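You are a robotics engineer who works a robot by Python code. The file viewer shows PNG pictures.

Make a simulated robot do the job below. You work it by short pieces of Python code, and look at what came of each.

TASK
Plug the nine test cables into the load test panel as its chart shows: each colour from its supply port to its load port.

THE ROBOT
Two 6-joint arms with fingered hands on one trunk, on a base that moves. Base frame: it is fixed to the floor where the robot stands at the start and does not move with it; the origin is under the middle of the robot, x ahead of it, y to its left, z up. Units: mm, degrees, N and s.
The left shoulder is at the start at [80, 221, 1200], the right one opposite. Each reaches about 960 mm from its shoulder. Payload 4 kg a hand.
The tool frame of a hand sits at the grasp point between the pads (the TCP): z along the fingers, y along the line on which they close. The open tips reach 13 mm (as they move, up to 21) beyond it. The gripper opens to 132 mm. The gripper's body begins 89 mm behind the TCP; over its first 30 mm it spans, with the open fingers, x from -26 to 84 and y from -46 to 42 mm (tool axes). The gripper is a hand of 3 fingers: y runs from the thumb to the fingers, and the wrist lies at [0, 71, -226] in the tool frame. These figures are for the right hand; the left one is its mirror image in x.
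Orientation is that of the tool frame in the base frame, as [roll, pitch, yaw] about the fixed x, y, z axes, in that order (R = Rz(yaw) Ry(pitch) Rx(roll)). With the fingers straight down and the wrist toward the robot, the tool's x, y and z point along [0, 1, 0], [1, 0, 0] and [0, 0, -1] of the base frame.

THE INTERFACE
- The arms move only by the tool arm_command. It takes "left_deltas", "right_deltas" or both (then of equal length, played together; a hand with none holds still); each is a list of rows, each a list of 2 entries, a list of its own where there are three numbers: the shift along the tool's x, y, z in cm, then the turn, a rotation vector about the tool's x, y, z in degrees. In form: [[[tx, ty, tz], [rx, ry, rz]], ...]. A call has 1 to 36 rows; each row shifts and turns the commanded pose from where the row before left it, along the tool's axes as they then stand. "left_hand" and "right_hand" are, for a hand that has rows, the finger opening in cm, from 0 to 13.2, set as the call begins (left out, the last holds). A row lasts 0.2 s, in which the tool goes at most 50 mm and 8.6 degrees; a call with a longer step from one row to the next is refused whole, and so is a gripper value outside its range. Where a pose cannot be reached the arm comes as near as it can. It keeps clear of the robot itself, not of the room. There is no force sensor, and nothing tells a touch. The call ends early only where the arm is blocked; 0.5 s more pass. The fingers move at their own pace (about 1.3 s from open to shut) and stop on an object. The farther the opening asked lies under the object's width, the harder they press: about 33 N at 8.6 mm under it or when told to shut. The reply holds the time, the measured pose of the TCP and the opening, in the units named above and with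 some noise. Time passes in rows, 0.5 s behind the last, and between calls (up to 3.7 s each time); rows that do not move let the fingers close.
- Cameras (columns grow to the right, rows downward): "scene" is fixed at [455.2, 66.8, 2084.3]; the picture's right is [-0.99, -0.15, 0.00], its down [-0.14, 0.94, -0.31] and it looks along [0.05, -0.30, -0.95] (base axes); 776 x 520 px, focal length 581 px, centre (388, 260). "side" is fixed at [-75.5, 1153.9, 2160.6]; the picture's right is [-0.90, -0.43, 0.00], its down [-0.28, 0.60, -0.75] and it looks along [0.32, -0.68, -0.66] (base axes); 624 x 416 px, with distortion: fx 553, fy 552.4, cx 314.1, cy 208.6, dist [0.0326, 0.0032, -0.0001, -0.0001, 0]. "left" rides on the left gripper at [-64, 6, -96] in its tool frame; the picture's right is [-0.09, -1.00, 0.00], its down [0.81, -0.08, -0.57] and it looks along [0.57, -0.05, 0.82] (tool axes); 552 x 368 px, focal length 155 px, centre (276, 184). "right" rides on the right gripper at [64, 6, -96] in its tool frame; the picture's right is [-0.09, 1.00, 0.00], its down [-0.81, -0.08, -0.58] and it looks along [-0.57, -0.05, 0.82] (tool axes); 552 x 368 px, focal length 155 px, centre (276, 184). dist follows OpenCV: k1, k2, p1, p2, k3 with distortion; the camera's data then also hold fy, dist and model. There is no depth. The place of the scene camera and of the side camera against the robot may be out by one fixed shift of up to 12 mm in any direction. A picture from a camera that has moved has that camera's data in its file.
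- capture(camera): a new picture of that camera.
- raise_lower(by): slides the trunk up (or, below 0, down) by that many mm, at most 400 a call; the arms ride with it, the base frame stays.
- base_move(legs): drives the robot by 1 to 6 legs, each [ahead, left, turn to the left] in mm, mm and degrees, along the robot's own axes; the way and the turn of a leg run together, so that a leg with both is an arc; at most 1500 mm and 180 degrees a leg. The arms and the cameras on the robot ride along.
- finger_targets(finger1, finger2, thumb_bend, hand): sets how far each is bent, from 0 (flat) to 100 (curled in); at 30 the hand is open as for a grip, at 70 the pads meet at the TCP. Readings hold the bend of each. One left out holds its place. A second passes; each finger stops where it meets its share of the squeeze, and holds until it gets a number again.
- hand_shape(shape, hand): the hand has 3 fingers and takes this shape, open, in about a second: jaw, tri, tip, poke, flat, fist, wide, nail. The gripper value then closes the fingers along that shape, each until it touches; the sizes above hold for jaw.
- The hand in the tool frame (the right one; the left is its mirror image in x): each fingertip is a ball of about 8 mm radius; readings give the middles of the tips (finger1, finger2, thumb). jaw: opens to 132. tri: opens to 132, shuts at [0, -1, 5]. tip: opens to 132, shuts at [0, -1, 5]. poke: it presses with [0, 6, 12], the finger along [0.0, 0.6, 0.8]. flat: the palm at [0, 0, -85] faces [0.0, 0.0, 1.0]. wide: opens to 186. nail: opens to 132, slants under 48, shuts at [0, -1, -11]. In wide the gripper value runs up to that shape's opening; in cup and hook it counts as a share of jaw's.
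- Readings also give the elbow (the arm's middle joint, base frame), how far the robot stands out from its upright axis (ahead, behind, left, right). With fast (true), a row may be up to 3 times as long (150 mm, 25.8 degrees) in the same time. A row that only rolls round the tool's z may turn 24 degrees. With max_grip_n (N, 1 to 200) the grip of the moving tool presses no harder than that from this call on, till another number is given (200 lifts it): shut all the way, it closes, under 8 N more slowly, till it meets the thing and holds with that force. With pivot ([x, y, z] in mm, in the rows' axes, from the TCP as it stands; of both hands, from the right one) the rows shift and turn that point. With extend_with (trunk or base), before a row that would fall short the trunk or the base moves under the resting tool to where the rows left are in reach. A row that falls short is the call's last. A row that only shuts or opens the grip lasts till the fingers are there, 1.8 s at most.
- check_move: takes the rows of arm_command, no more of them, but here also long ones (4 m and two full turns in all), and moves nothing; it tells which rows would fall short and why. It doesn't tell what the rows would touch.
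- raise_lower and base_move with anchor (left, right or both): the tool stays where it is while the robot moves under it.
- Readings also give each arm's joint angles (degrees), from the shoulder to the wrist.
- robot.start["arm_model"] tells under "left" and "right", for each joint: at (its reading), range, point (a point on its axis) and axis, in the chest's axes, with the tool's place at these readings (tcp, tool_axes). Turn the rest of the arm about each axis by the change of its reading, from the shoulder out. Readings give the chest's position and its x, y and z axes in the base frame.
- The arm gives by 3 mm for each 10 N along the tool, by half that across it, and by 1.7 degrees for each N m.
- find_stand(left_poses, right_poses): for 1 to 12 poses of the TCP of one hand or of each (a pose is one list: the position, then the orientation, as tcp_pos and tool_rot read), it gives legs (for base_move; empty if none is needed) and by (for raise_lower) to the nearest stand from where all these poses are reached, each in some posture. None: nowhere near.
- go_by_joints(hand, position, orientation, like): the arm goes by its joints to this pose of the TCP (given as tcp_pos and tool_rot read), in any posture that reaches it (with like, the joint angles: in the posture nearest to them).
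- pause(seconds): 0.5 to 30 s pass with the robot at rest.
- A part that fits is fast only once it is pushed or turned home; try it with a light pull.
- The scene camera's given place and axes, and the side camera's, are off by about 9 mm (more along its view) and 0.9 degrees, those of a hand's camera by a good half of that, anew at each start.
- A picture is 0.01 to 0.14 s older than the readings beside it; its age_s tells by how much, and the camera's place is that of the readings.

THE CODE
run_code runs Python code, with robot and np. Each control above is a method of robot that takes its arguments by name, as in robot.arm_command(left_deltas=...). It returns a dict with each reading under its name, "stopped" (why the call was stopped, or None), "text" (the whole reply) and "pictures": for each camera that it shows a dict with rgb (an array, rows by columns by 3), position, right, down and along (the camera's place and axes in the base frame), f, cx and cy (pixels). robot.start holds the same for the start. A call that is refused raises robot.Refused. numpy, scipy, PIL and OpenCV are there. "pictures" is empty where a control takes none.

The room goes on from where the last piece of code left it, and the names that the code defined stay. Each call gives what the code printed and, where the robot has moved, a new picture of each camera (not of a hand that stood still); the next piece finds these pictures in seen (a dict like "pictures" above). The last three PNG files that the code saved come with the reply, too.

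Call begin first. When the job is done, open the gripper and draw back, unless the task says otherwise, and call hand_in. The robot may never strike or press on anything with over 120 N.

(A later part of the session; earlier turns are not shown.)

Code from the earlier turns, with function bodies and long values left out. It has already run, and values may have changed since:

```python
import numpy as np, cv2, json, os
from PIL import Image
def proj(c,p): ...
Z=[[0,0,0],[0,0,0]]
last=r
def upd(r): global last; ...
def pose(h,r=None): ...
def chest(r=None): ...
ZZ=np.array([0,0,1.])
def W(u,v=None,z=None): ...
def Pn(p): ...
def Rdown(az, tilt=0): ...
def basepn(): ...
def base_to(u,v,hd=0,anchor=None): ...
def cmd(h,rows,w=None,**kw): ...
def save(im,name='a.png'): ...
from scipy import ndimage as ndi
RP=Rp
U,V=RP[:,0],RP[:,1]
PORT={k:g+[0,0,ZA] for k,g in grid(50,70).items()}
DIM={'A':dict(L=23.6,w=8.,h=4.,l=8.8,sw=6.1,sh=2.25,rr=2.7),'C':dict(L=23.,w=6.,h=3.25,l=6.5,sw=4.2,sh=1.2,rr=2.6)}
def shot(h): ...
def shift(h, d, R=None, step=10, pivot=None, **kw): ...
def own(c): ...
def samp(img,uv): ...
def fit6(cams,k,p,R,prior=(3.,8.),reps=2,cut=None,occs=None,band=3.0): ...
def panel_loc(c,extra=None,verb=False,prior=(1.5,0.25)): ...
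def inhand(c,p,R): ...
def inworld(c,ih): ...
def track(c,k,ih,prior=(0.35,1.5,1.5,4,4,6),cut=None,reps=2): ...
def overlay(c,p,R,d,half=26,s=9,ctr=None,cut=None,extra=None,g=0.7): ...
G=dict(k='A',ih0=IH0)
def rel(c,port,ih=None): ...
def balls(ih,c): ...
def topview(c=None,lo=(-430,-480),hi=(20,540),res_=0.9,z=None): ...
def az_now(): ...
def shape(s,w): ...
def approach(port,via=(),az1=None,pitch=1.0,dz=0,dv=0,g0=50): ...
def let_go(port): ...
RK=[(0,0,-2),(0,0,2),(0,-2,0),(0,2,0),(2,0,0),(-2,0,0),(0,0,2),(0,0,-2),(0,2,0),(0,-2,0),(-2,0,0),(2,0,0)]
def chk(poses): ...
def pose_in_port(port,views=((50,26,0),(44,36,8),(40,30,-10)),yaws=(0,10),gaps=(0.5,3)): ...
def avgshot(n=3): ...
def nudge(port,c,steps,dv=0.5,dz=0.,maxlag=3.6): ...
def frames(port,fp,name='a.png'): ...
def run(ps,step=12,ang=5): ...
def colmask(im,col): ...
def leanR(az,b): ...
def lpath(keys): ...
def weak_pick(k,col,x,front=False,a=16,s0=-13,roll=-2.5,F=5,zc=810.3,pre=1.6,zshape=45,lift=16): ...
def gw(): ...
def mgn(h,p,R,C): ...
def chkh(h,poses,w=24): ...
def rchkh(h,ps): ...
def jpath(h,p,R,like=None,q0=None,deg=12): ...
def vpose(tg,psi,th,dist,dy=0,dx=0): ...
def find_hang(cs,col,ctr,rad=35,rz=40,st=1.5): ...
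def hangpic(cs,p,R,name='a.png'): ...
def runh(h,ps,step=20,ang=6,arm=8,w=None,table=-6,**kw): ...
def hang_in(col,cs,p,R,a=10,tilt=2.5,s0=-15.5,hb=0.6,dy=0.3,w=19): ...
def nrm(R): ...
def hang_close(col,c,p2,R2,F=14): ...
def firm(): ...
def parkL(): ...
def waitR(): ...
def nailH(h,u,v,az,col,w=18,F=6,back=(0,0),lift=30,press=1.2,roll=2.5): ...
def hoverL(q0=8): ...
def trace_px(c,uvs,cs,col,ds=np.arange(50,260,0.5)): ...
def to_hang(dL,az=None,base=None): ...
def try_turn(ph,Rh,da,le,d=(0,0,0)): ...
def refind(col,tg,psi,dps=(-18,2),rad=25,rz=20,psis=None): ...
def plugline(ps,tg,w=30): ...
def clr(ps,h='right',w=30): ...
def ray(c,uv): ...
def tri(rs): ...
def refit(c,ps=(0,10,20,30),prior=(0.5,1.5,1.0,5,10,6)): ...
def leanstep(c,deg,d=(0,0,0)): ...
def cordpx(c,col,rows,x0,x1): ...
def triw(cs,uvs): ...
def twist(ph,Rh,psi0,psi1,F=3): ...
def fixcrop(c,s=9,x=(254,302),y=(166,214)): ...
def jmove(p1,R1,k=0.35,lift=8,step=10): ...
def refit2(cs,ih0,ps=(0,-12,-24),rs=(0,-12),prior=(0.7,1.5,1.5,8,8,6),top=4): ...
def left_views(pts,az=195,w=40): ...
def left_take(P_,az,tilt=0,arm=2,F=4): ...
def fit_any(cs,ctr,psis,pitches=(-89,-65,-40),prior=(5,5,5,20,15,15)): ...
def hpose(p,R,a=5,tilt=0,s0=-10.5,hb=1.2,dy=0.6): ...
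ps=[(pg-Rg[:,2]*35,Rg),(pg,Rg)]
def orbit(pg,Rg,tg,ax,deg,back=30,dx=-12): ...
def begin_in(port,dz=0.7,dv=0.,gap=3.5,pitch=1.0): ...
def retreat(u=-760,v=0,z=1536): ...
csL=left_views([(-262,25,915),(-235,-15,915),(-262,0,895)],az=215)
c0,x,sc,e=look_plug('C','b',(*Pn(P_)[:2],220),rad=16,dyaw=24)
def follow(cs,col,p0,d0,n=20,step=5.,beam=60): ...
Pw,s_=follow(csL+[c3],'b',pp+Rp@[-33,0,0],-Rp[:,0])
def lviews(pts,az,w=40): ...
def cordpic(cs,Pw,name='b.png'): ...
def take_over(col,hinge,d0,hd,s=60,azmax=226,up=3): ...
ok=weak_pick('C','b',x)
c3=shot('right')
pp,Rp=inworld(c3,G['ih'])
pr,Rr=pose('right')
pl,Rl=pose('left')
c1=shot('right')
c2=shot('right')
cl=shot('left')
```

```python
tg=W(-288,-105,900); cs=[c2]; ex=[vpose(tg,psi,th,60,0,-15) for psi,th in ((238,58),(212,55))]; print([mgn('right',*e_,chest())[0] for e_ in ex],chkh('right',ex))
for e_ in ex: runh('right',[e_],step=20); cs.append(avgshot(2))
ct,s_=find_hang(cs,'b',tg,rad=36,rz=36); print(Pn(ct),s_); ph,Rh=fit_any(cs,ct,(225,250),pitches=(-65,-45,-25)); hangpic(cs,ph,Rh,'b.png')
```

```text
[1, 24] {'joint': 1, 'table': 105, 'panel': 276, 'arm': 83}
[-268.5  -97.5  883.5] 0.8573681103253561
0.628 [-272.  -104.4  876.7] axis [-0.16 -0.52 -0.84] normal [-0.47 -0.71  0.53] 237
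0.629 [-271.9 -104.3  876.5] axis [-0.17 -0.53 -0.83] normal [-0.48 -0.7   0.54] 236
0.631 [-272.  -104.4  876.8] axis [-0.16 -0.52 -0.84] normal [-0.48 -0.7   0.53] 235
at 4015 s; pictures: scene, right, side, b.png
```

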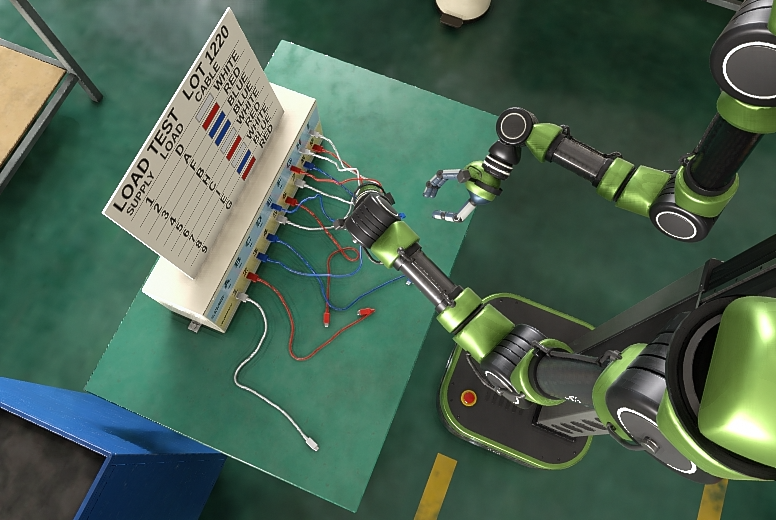

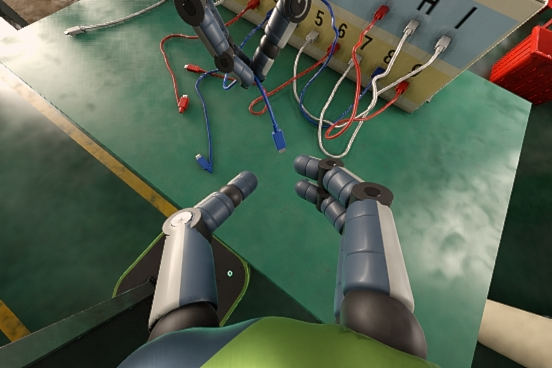

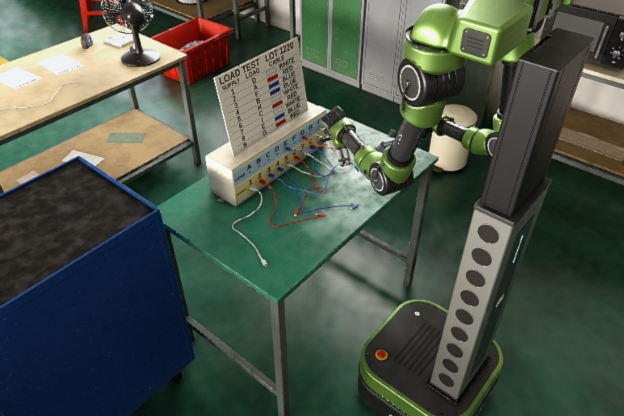

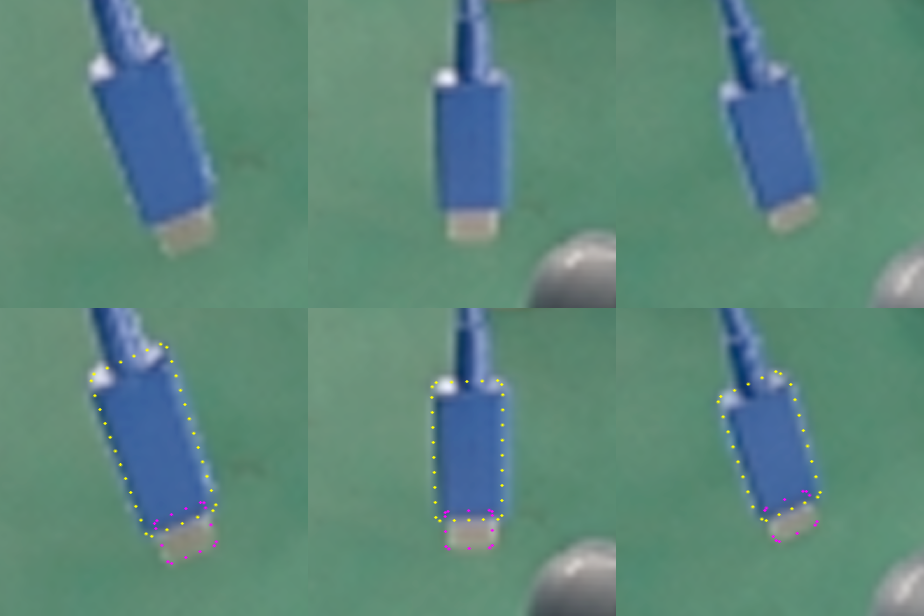

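```python
def close_views(ph,Rh,degs=(-36,-16,4),ax=None):
    tg=ph-Rh@[12,0,0]; pg,Rg=hpose(ph,Rh,a=3,s0=-9.8); ex=[orbit(pg,Rg,tg,ZZ if ax is None else ax,d) for d in degs]; o=chkh('right',ex+[(pg,Rg)]); t_=rchkh('right',ex+[(pg,Rg)]); print(o,t_[:22],mgn('right',pg,Rg,chest())); assert o['joint']>2 and o['arm']>=8 and 'every row' in t_
    raw=[]
    for e_ in ex: runh('right',[e_]); raw.append(avgshot(3))
    p_,R_,x,e=fit6(raw,'C',ph,Rh,prior=(4,4,4,10,10,10),occs=[own(q) for q in raw],reps=2); print(Pn(p_),R_[:,0]@RP,'%.0f'%nrm(R_),x,round(e,2)); hangpic(raw,p_,R_,'b.png'); return raw,p_,R_
def corner_in(col,cs,ph,Rh,hb=1.2,s0=-9.8):
    c,p2,R2=hang_in(col,cs,ph,Rh,a=3,tilt=0,s0=s0,hb=hb,dy=0.6)
    for i in range(2):
        pg,Rg=hpose(p2,R2,a=3,s0=s0+0.3,hb=hb); d=R2.T@(pg-c['tp']); print(' trim',d)
        if np.abs(d).max()<0.55: break
        shift('right',R2@(0.9*d)); c=avgshot(3); p2,R2,x,e=fit6([c],'C',p2,R2,prior=(0.5,1.5,0.5,2,2,2),occs=[own(c)],reps=1)
    print('balls',balls(inhand(c,p2,R2),c).ravel()); save(np.hstack([overlay(c,p2,R2,d,half=24,s=9) for d in (None,DIM['C'])])); return c,p2,R2
def corner_close(col,c,p2,R2):
    hang_close(col,c,p2,R2); im1=np.array(Image.open('a.png')); firm(); save(np.vstack([im1,np.array(Image.open('a.png'))]))
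raw,ph,Rh=close_views(ph,Rh,degs=(-40,-20,0)); c,p2,R2=corner_in('b',raw,ph,Rh)
```

```text
{'joint': 10, 'table': 75, 'panel': 234, 'arm': 41} every row is in reach
 (14, array([  10.75,    3.44,    0.  ,   68.57,   52.15, -100.71,  -14.54]))
[-272.58 -105.46  878.01] [-0.15 -0.51 -0.85] 235 [-0.42  0.09  1.94  2.05  1.2   0.3 ] 0.68
refit [-0.12  0.13 -0.54  0.88 -1.26 -0.62] 0.73
err [-0.19 -1.14  0.9  -0.41 -0.11 -0.04] moved [-0.4   0.39  0.28 -1.15  1.12  0.33] 0.89 balls [-28.02  17.97   0.76  -4.4   19.67   1.88 -14.07 -20.18   1.33]
 trim [ 0.17 -0.07 -0.94]
 trim [ 0.61 -0.52 -0.44]
balls [-28.28  18.6   -0.16  -4.66  20.11   1.24 -14.57 -17.73  -0.56]
at 4025 s; pictures: scene, right, side, b.png, a.png
```

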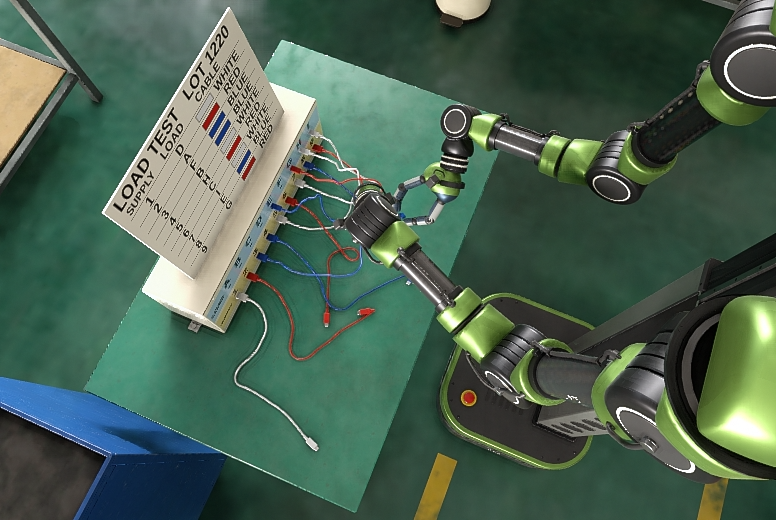

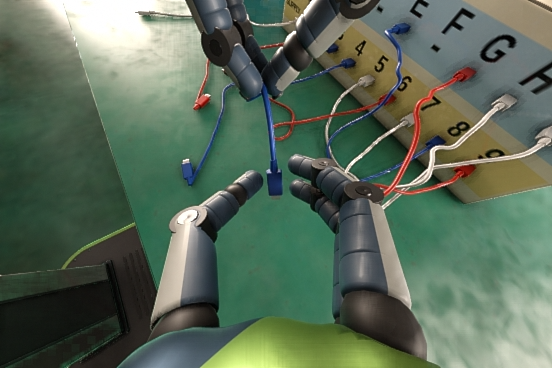

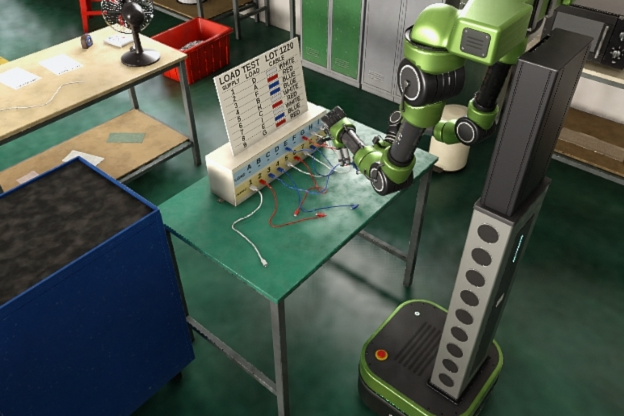

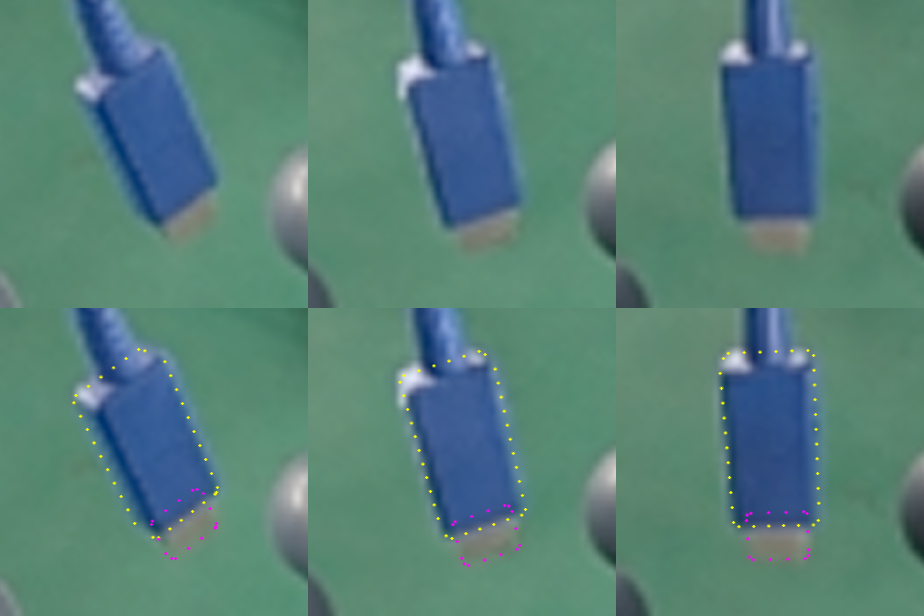

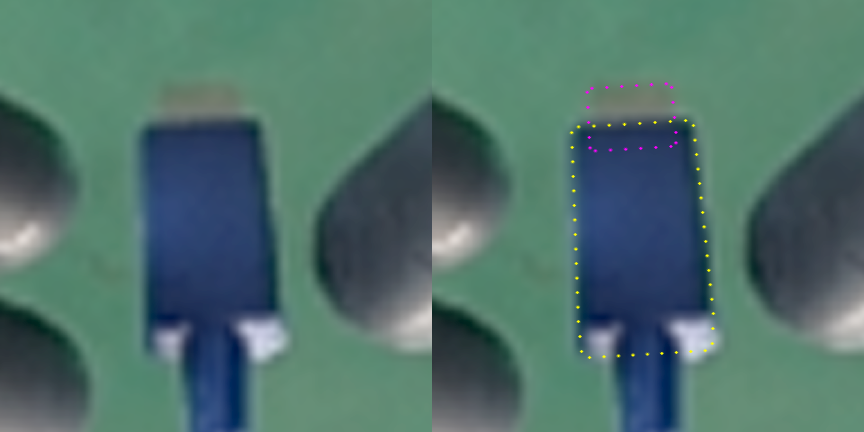

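```python
shift('right',R2@[0,-1.0,0.8]); c=avgshot(3); p2,R2,x,e=fit6([c],'C',p2,R2,prior=(0.5,1.5,0.5,2,2,2),occs=[own(c)],reps=1); print(balls(inhand(c,p2,R2),c).ravel()); corner_close('b',c,p2,R2)
```

```text
[-27.46  17.16  -1.46  -3.86  18.96  -0.   -13.34 -19.02  -1.21]
w 9.1 8.9 fit [ 0.71 -0.4   0.83 -2.28 -1.41 -2.42] 0.92 balls [-28.91   8.99  -1.18  -4.28  10.75  -0.46 -14.67 -12.87   0.43] tips [ 12.3  10.7   5.8 -12.4  10.1   5.5   0.2 -12.3   3. ]
8.6 8.7 [ 0.27  0.16  0.05  0.7  -0.54 -0.44] 0.9 [-29.26   8.67  -1.16  -4.63  10.63  -0.69 -14.91 -13.24  -0.03]
at 4031 s; pictures: scene, right, side, a.png
```

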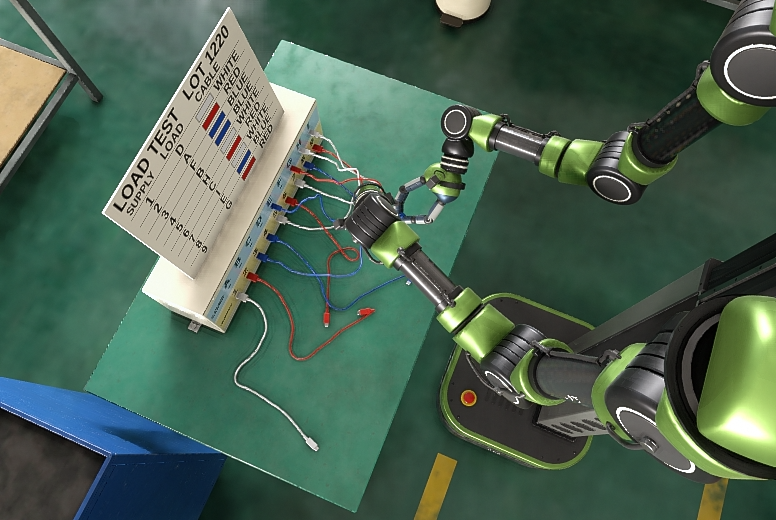

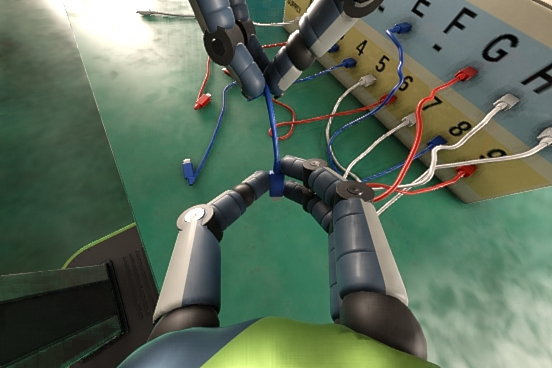

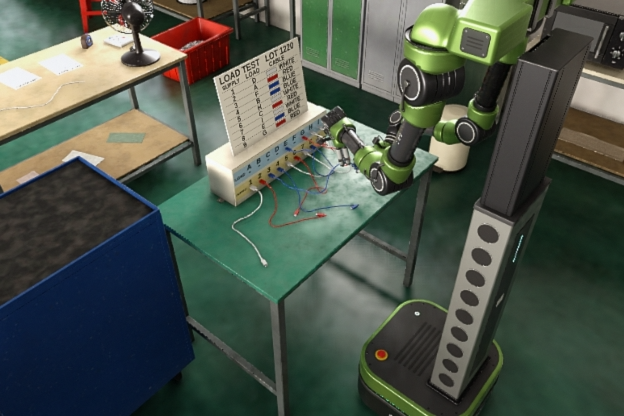

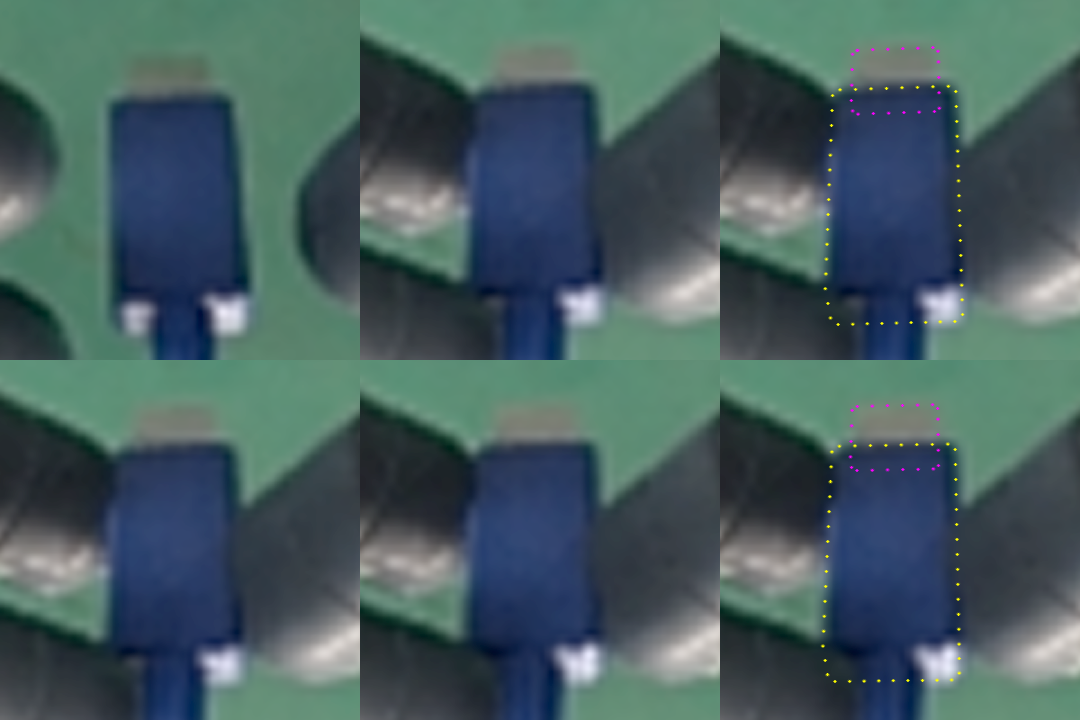

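```python
def creep_test(F=20,t=5):
    cs_=[shot('right')]; cmd('right',[Z,Z],max_grip_n=F); upd(robot.pause(seconds=t)); cs_.append(shot('right')); w1=gw(); cmd('right',[Z,Z],max_grip_n=14); cs_.append(shot('right'))
    ih,x,e=track(cs_[-1],'C',G['ih'],prior=(0.5,1.5,0.8,4,4,6)); print(w1,gw(),x,round(e,2)); save(np.hstack([fixcrop(q,8) for q in cs_])); return np.abs(x[3:]).max()<3
print(creep_test())
```

```text
9.2 8.8 [ 0.05  0.3   0.16  0.93 -0.05 -1.25] 0.88
True
at 4038 s; pictures: scene, side, a.png
```

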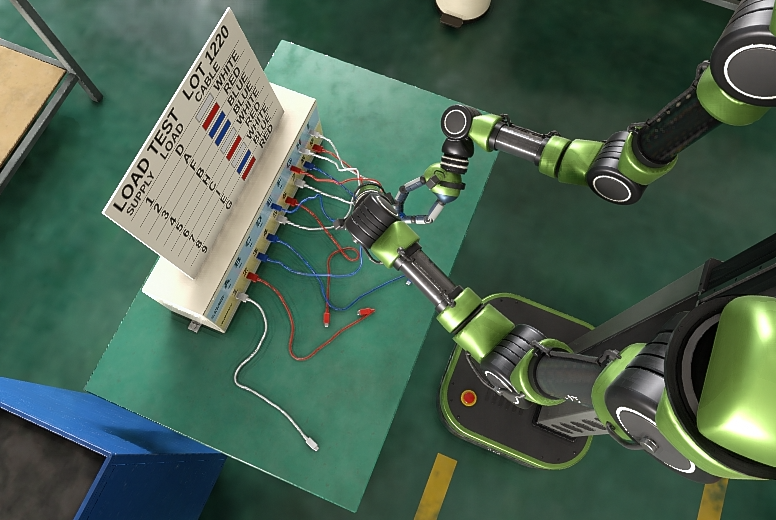

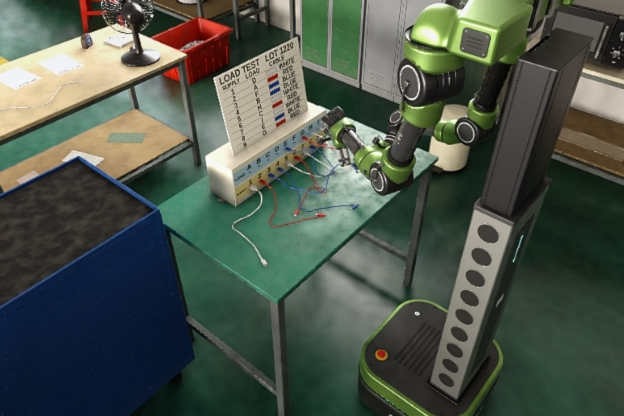

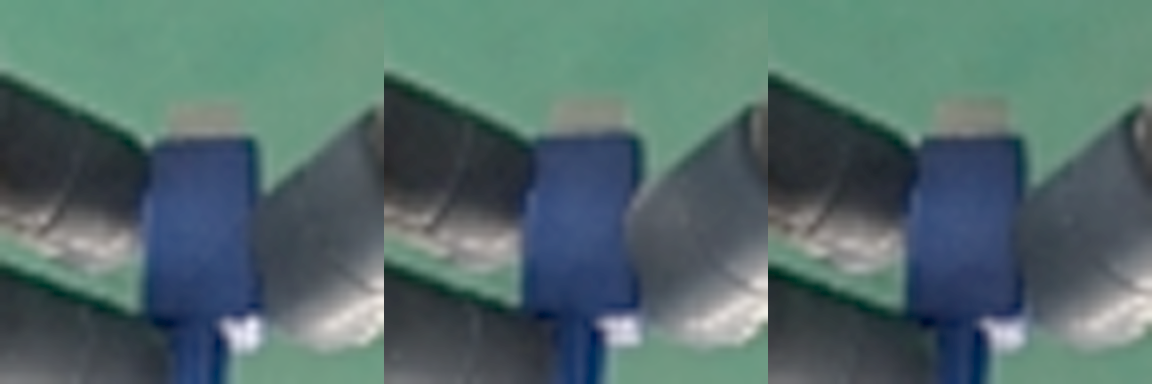

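```python
def free_left():
    G['ih0']=G['ih']; cmd('left',[Z,Z],w=44,max_grip_n=30); ca=shot('left'); shift('left',ZZ*25,step=8); cb=shot('left'); shift('left',ZZ*45,step=15); cc=shot('left'); save(np.hstack([q['rgb'][60:300,150:400] for q in (ca,cb,cc)]),'b.png')
free_left(); parkL(); cs_=[shot('right')]; jmove(W(-262,-85,905),leanR(72,20)); cs_.append(shot('right'))
upd(robot.raise_lower(by=float(1586-last['chest position'][2]),anchor='right')); base_to(-600,70,anchor='right'); print(basepn(),az_now())
ps=lpath([(-245,-70,920,95,16),(-215,-55,935,135,14),(-170,-48,945,183,8)]); print(chk(ps)); run(ps,step=10,ang=5); cs_.append(shot('right')); print(gw())
for q in cs_: ih,x,e=track(q,'C',G['ih'],prior=(0.5,1.5,0.8,4,4,6)); print(x,round(e,2))
save(np.hstack([fixcrop(q,8) for q in cs_]))
```

```text
{'joint': 13, 'table': 198, 'panel': 187, 'arm': 93} [-321.  451. 1034.] lowest 1013.0
[ -16.    6.    0.   85.   17. -106.   34.] {'joint': 9, 'table': 76, 'panel': 216, 'arm': 307} every row is in reach

(array([-594.  ,   68.19]), np.float64(-0.2907363450405107)) 73.00926365495948
{'joint': 0, 'table': 88, 'panel': 149, 'arm': 281}
Traceback (most recent call last):
  File "code528", line 5, in <module>
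    ps=lpath([(-245,-70,920,95,16),(-215,-55,935,135,14),(-170,-48,945,183,8)]); print(chk(ps)); run(ps,step=10,ang=5); cs_.append(shot('right')); print(gw())
                                                                                                 ~~~^^^^^^^^^^^^^^^^^^
  File "code282", line 2, in run
    o=chk(ps); assert o['joint']>=1 and o['panel']>=2 and o['arm']>=10,o
                      ^^^^^^^^^^^^^^^^^^^^^^^^^^^^^^^^^^^^^^^^^^^^^^^^
AssertionError: {'joint': 0, 'table': 88, 'panel': 149, 'arm': 281}
at 4054 s; pictures: scene, right, left, side, b.png
```

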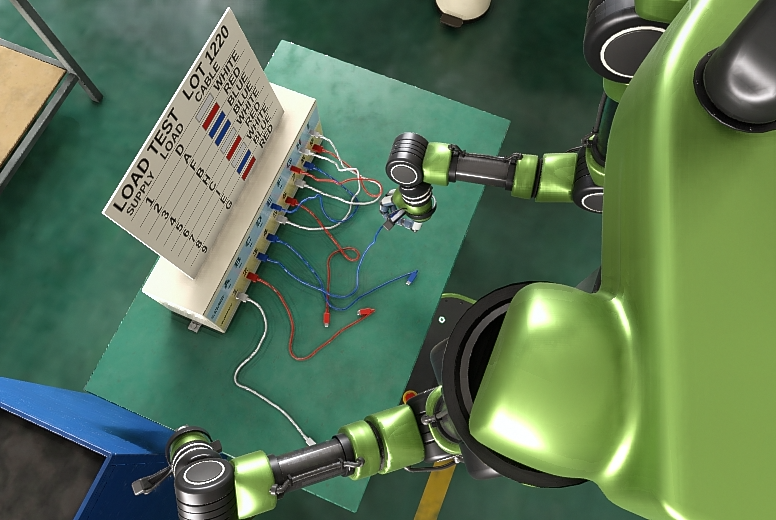

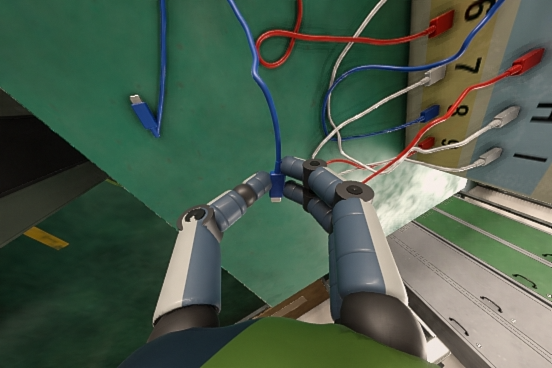

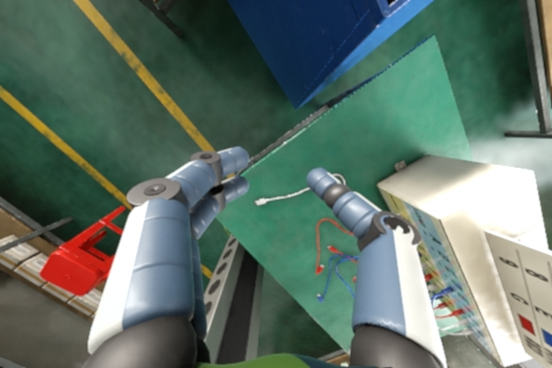

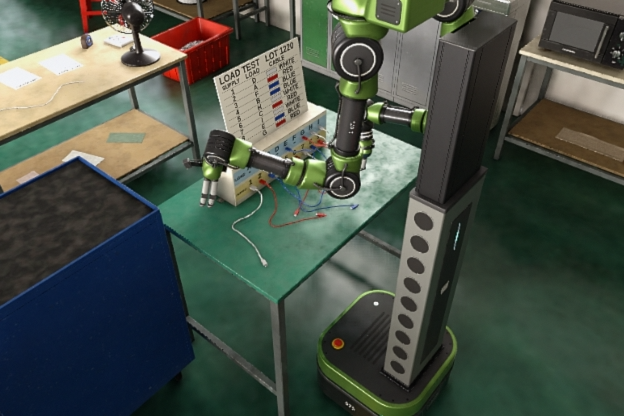

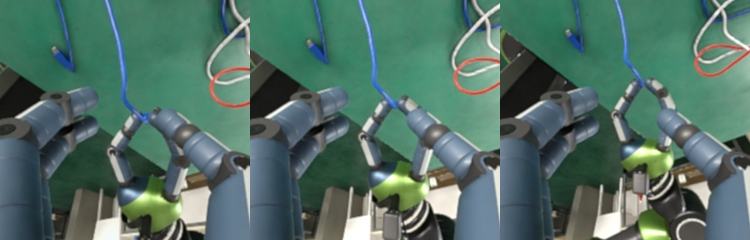

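```python
ps=lpath([(-240,-70,918,95,23),(-210,-55,932,135,22),(-170,-48,945,183,12)]); print(chk(ps)); run(ps,step=10,ang=5); cs_.append(shot('right')); print(gw())
for q in cs_: ih,x,e=track(q,'C',G['ih'],prior=(0.5,1.5,0.8,4,4,6)); print(x,round(e,2))
save(np.hstack([fixcrop(q,8) for q in cs_]))
cq=[panel_loc(cs_[-1])]; run(lpath([(-130,-20,955,183,8)]),step=12); cq.append(panel_loc(shot('right'))); run(lpath([(-125,-62,955,183,8)]),step=12); cq.append(panel_loc(shot('right')))
Pe,sc=follow(cq,'b',W(PORT['E']+[-33,0,0]),-U,n=24); print(sc,Pn(Pe)[::2].round()); cordpic(cq,Pe)
```

```text
{'joint': 7, 'table': 88, 'panel': 149, 'arm': 275}
9.2
[ 0.3   0.33  0.29  1.04 -0.68 -1.52] 0.83
[ 0.23  0.06  0.61 -1.51 -0.96 -3.28] 0.8
[ 0.34  0.25  0.98 -3.23 -0.08 -2.77] 0.94
-0.7415745102903135 [[ -31.   -1.  916.]
 [ -37.   -1.  922.]
 [ -43.   -2.  929.]
 [ -51.   -4.  936.]
 [ -59.   -6.  941.]
 [ -68.   -7.  945.]
 [ -77.   -8.  947.]
 [ -87.  -11.  948.]
 [ -96.  -14.  952.]
 [-104.  -16.  957.]
 [-112.  -19.  962.]
 [-120.  -21.  968.]
 [-127.  -22.  973.]]
at 4064 s; pictures: scene, right, side, a.png, b.png
```

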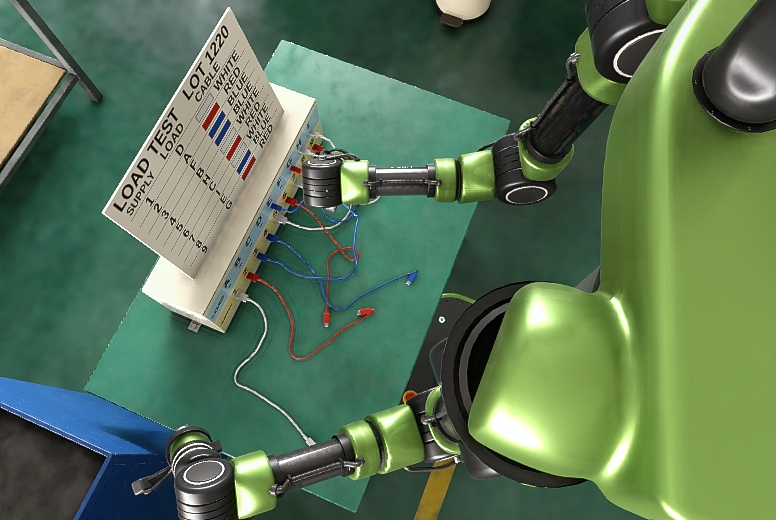

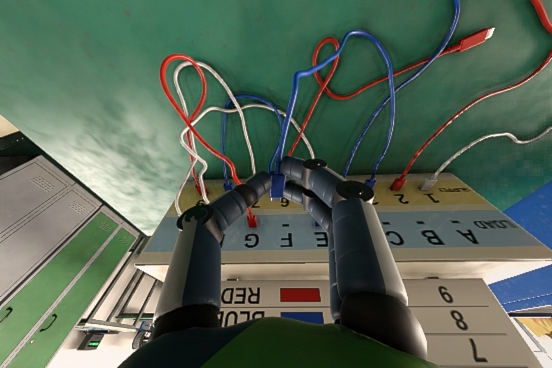

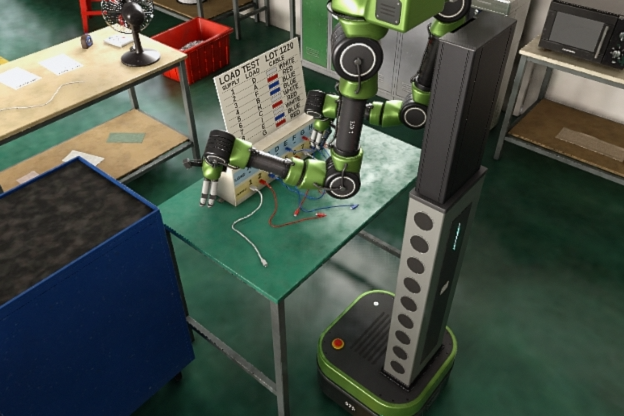

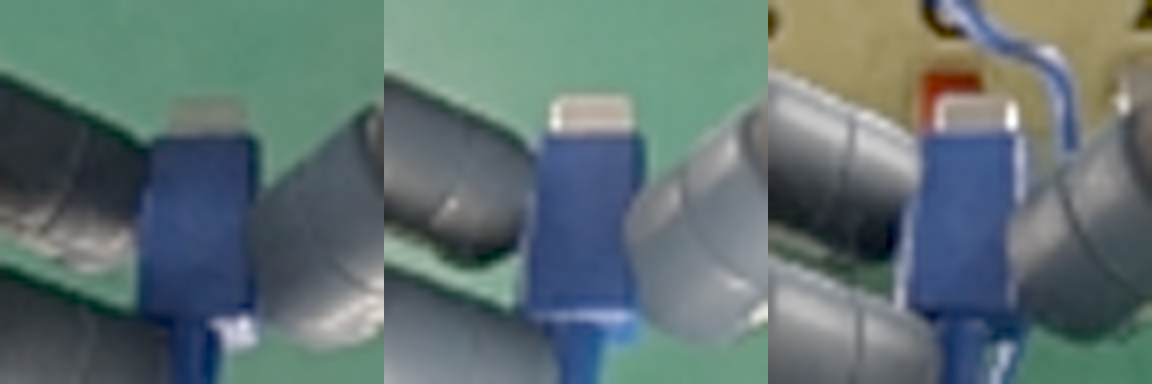

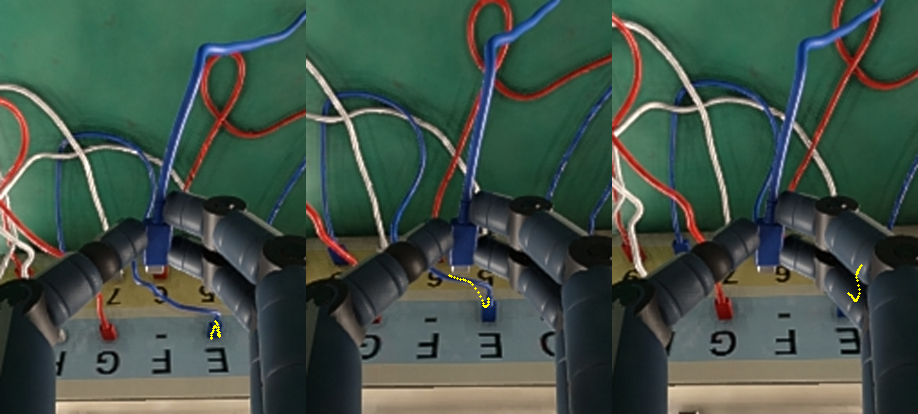

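```python
ih,x,e=track(cq[-1],'C',G['ih'],prior=(0.5,1.5,0.8,4,4,6)); G['ih0']=G['ih']=G['fit']=ih
c=approach('F',via=[W(-50,-50,950)],g0=19); print(rel(c,'F')); save(np.hstack([overlay(c,*inworld(c,G['ih']),d,half=30,s=8) for d in (None,DIM['C'])]))
```

```text
in hand [ 0.15 -0.01  0.1   1.16  0.41 -0.98] 0.74 w 9.2
  in hand [ 0.13 -0.01  0.34  1.68  1.39 -0.83] 0.72 w 9.2
  front extents at home [ 2.88 -0.56  1.12  4.34  9.14] f0 -0.75
[-15.2   -0.41  -0.16   0.21   0.73   0.18]
at 4067 s; pictures: scene, right, side, a.png
```

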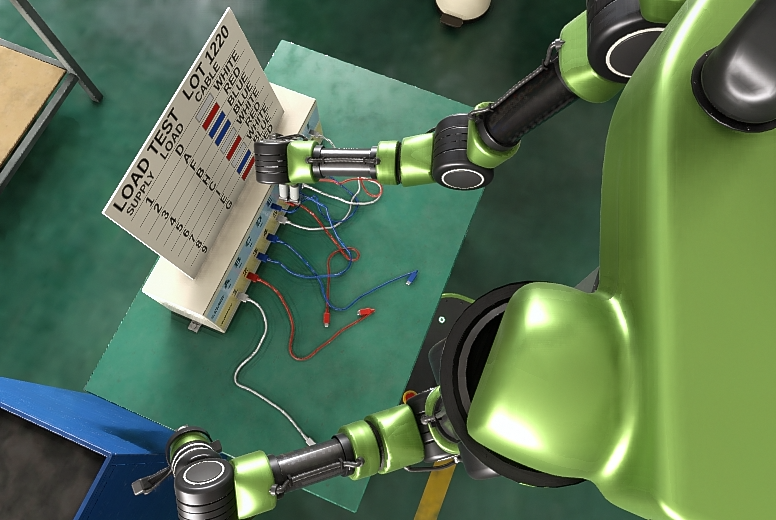

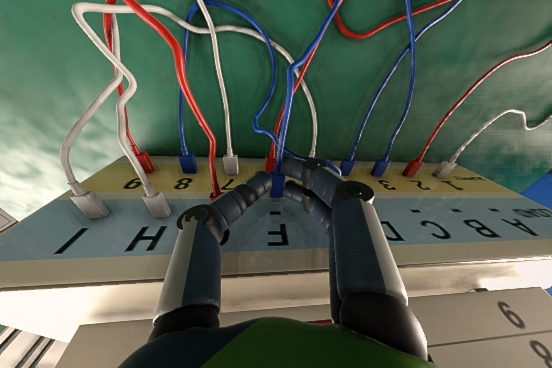

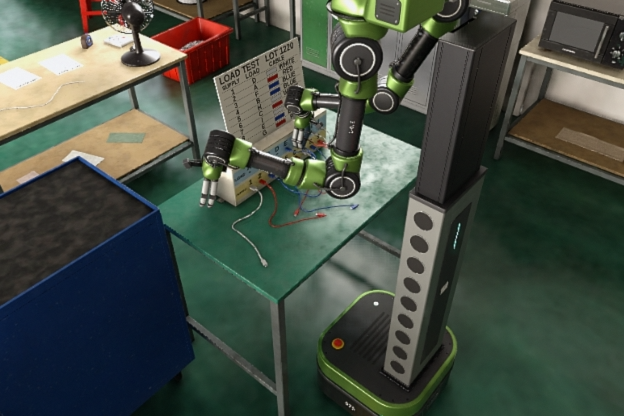

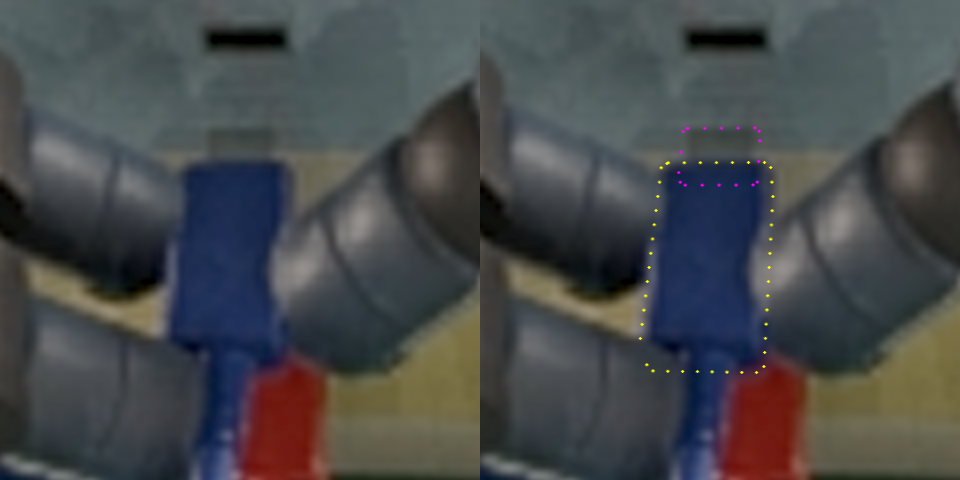

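```python
c=begin_in('F',dz=0.6); c=nudge('F',c,[(0,0,0)]*7,dv=0.1,dz=0.6,maxlag=2.6); c=nudge('F',c,RK[:4],dv=0.2,dz=0.6,maxlag=3.4); frames('F',G['fp'])
```

```text
servo [-3.7   0.02  0.42  0.19  0.68  0.03]
[-2.3 -0.1 0.6 g8.9 L-0.5] [-2.2 -0.2 1.1 g8.5 L0.3] [-1.1 0.5 0.7 g8.3 L0.1] [-0.5 0.4 0.7 g7.7 L0.3] [0.2 0.3 0.6 g7.1 L0.6] [0.7 0.3 1.0 g6.5 L1.0] [1.1 0.0 0.9 g6.2 L1.5] w 9.5
[1.8 -0.0 0.6 g5.6 L1.7] [2.5 0.2 0.1 g5.3 L1.9] [2.7 0.2 0.5 g5.0 L2.6] [3.0 0.2 0.6 g4.5 L3.1] w 9.6
at 4076 s; pictures: scene, right, side, a.png
```

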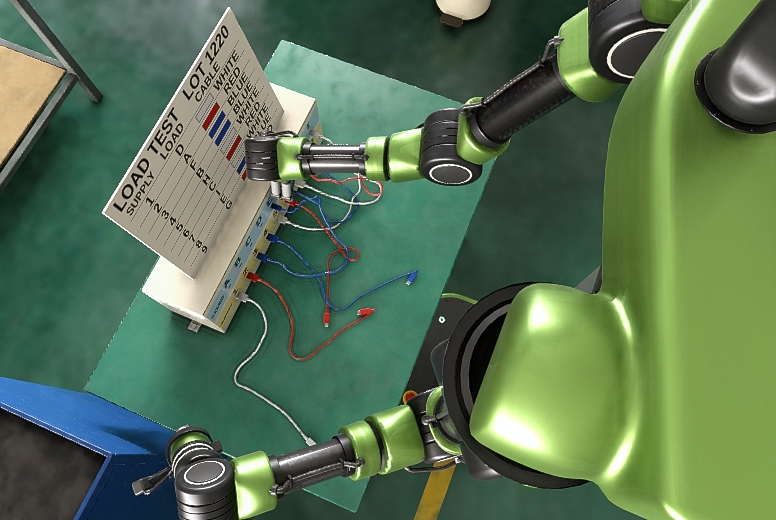

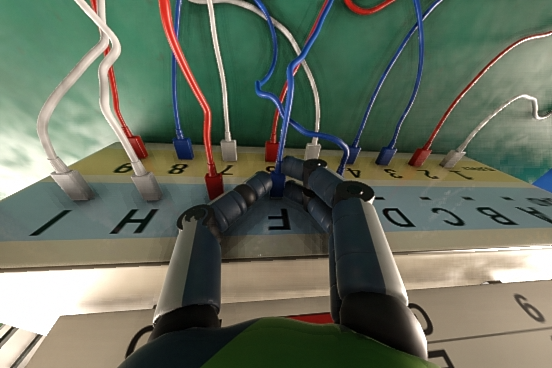

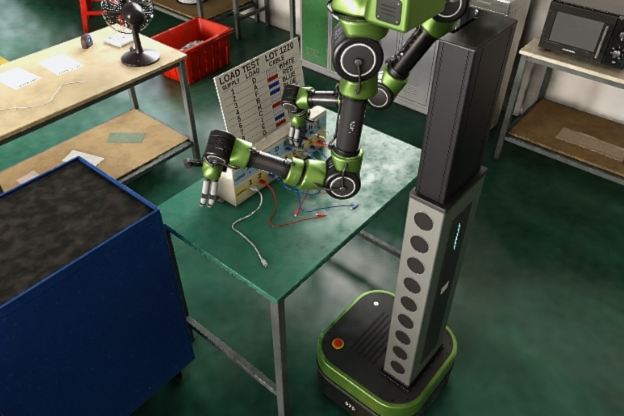

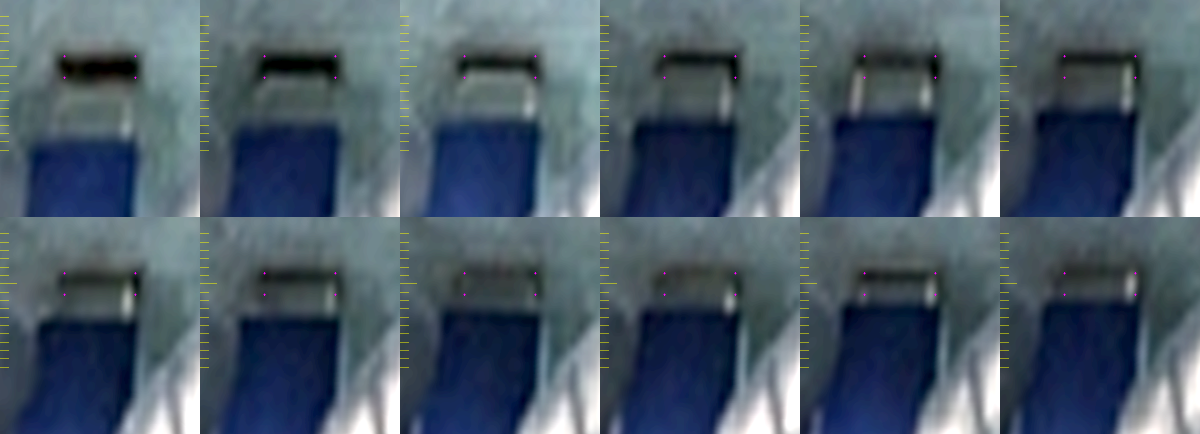

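```python
def push_home(port,c,n=12,dv=0.2,dz=0.5,maxlag=6.2):
    cmd('right',[Z],max_grip_n=18); G['fp']=[c]; done=0
    for i in range(0,n+8,2):
        c=nudge(port,c,(RK+RK)[4+i:6+i],dv=dv,dz=dz,maxlag=maxlag); r_=rel(c,port)[0]
        if r_>5.2: done+=1
        if done>=3 or (i>=n and done==0): break
    frames(port,G['fp'][-12:]); return c
c=push_home('F',c)
if rel(c,'F')[0]>5.2: print(let_go('F')); p,R=pose_in_port('F'); save(np.hstack(G['ppics']),'b.png')
```

```text
[3.4 -0.1 0.6 g4.0 L3.6] [3.8 0.1 0.4 g4.0 L4.2] w 9.4
[5.3 -0.0 0.4 g2.2 L3.6] [5.7 -0.0 0.3 g1.8 L4.0] w 9.5
[5.6 -0.2 0.2 g1.8 L5.0] [6.3 -0.1 0.4 g1.3 L5.3] w 9.5
[6.6 -0.5 -0.2 g1.2 L5.9] [6.6 -0.1 0.3 g1.1 L6.1] w 9.6
seat F [-0.5   0.14 -0.02] [-0.77 -0.08  0.86] 0.95
-0.4969457503634886
F 0.93 [-0.23  0.22  0.11] [-0.83  0.28 -2.88]
at 4094 s; pictures: scene, right, side, a.png, b.png
```

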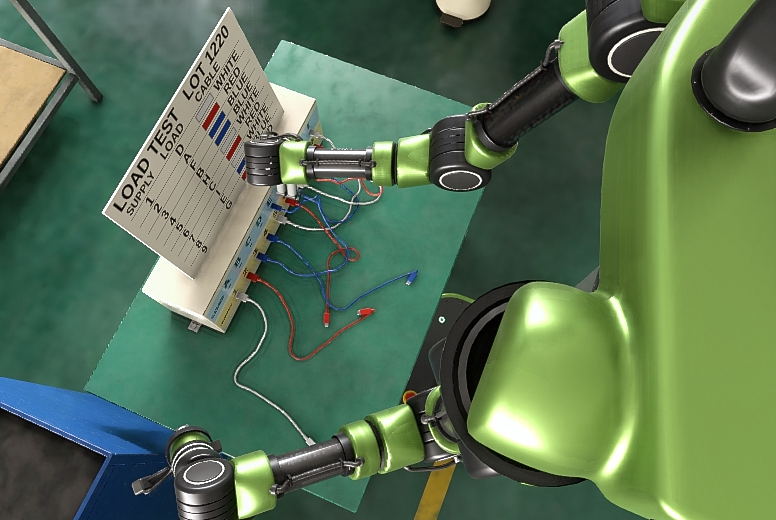

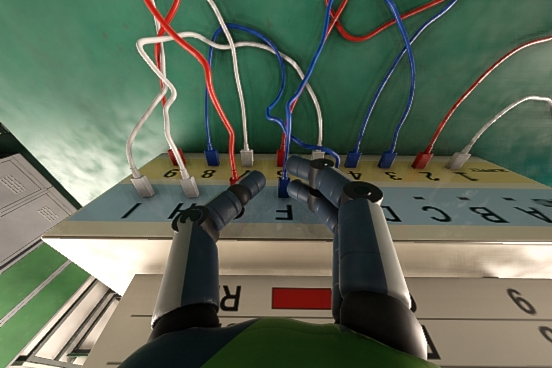

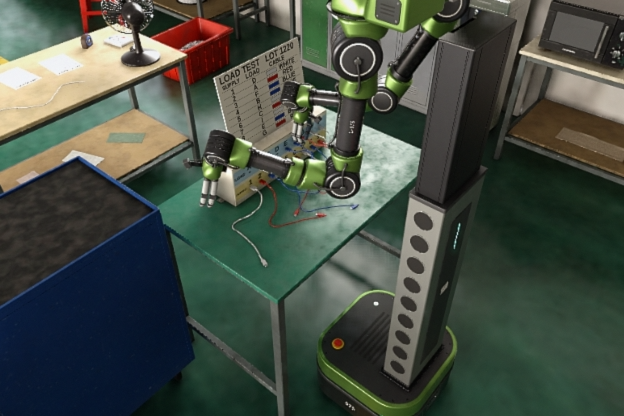

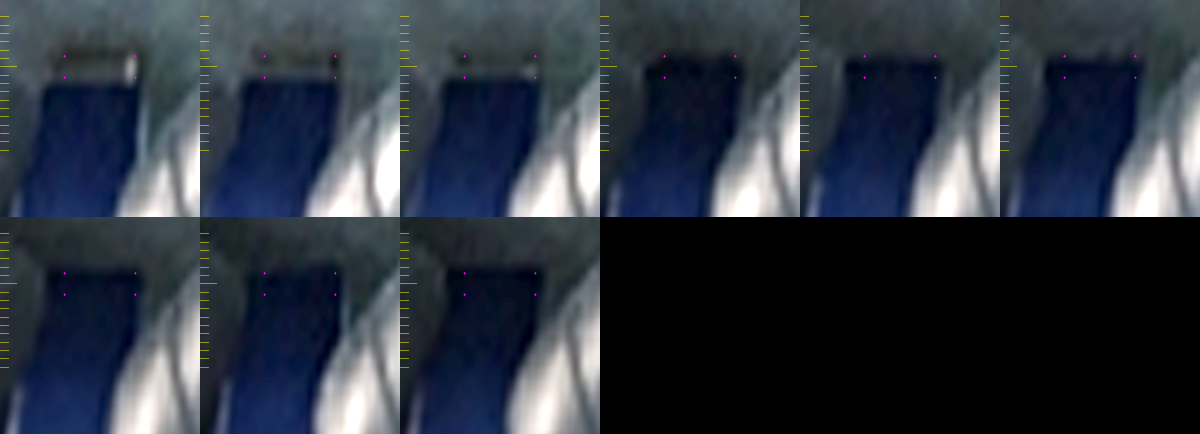

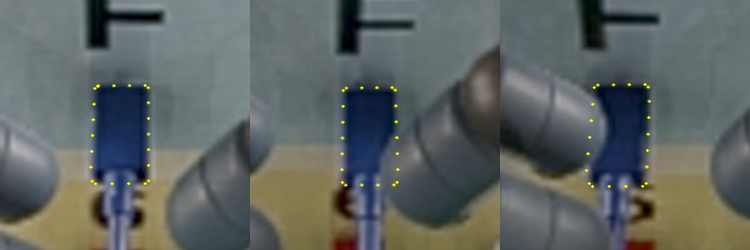

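```python
retreat(-760,100); save(topview(lo=(-400,-150),hi=(20,480),res_=0.55),'b.png')
```

```text
R {'joint': 15, 'table': 144, 'panel': 238, 'arm': 295} [-328. -129.  969.] lowest 968.0
at 4107 s; pictures: scene, right, left, side, b.png
```

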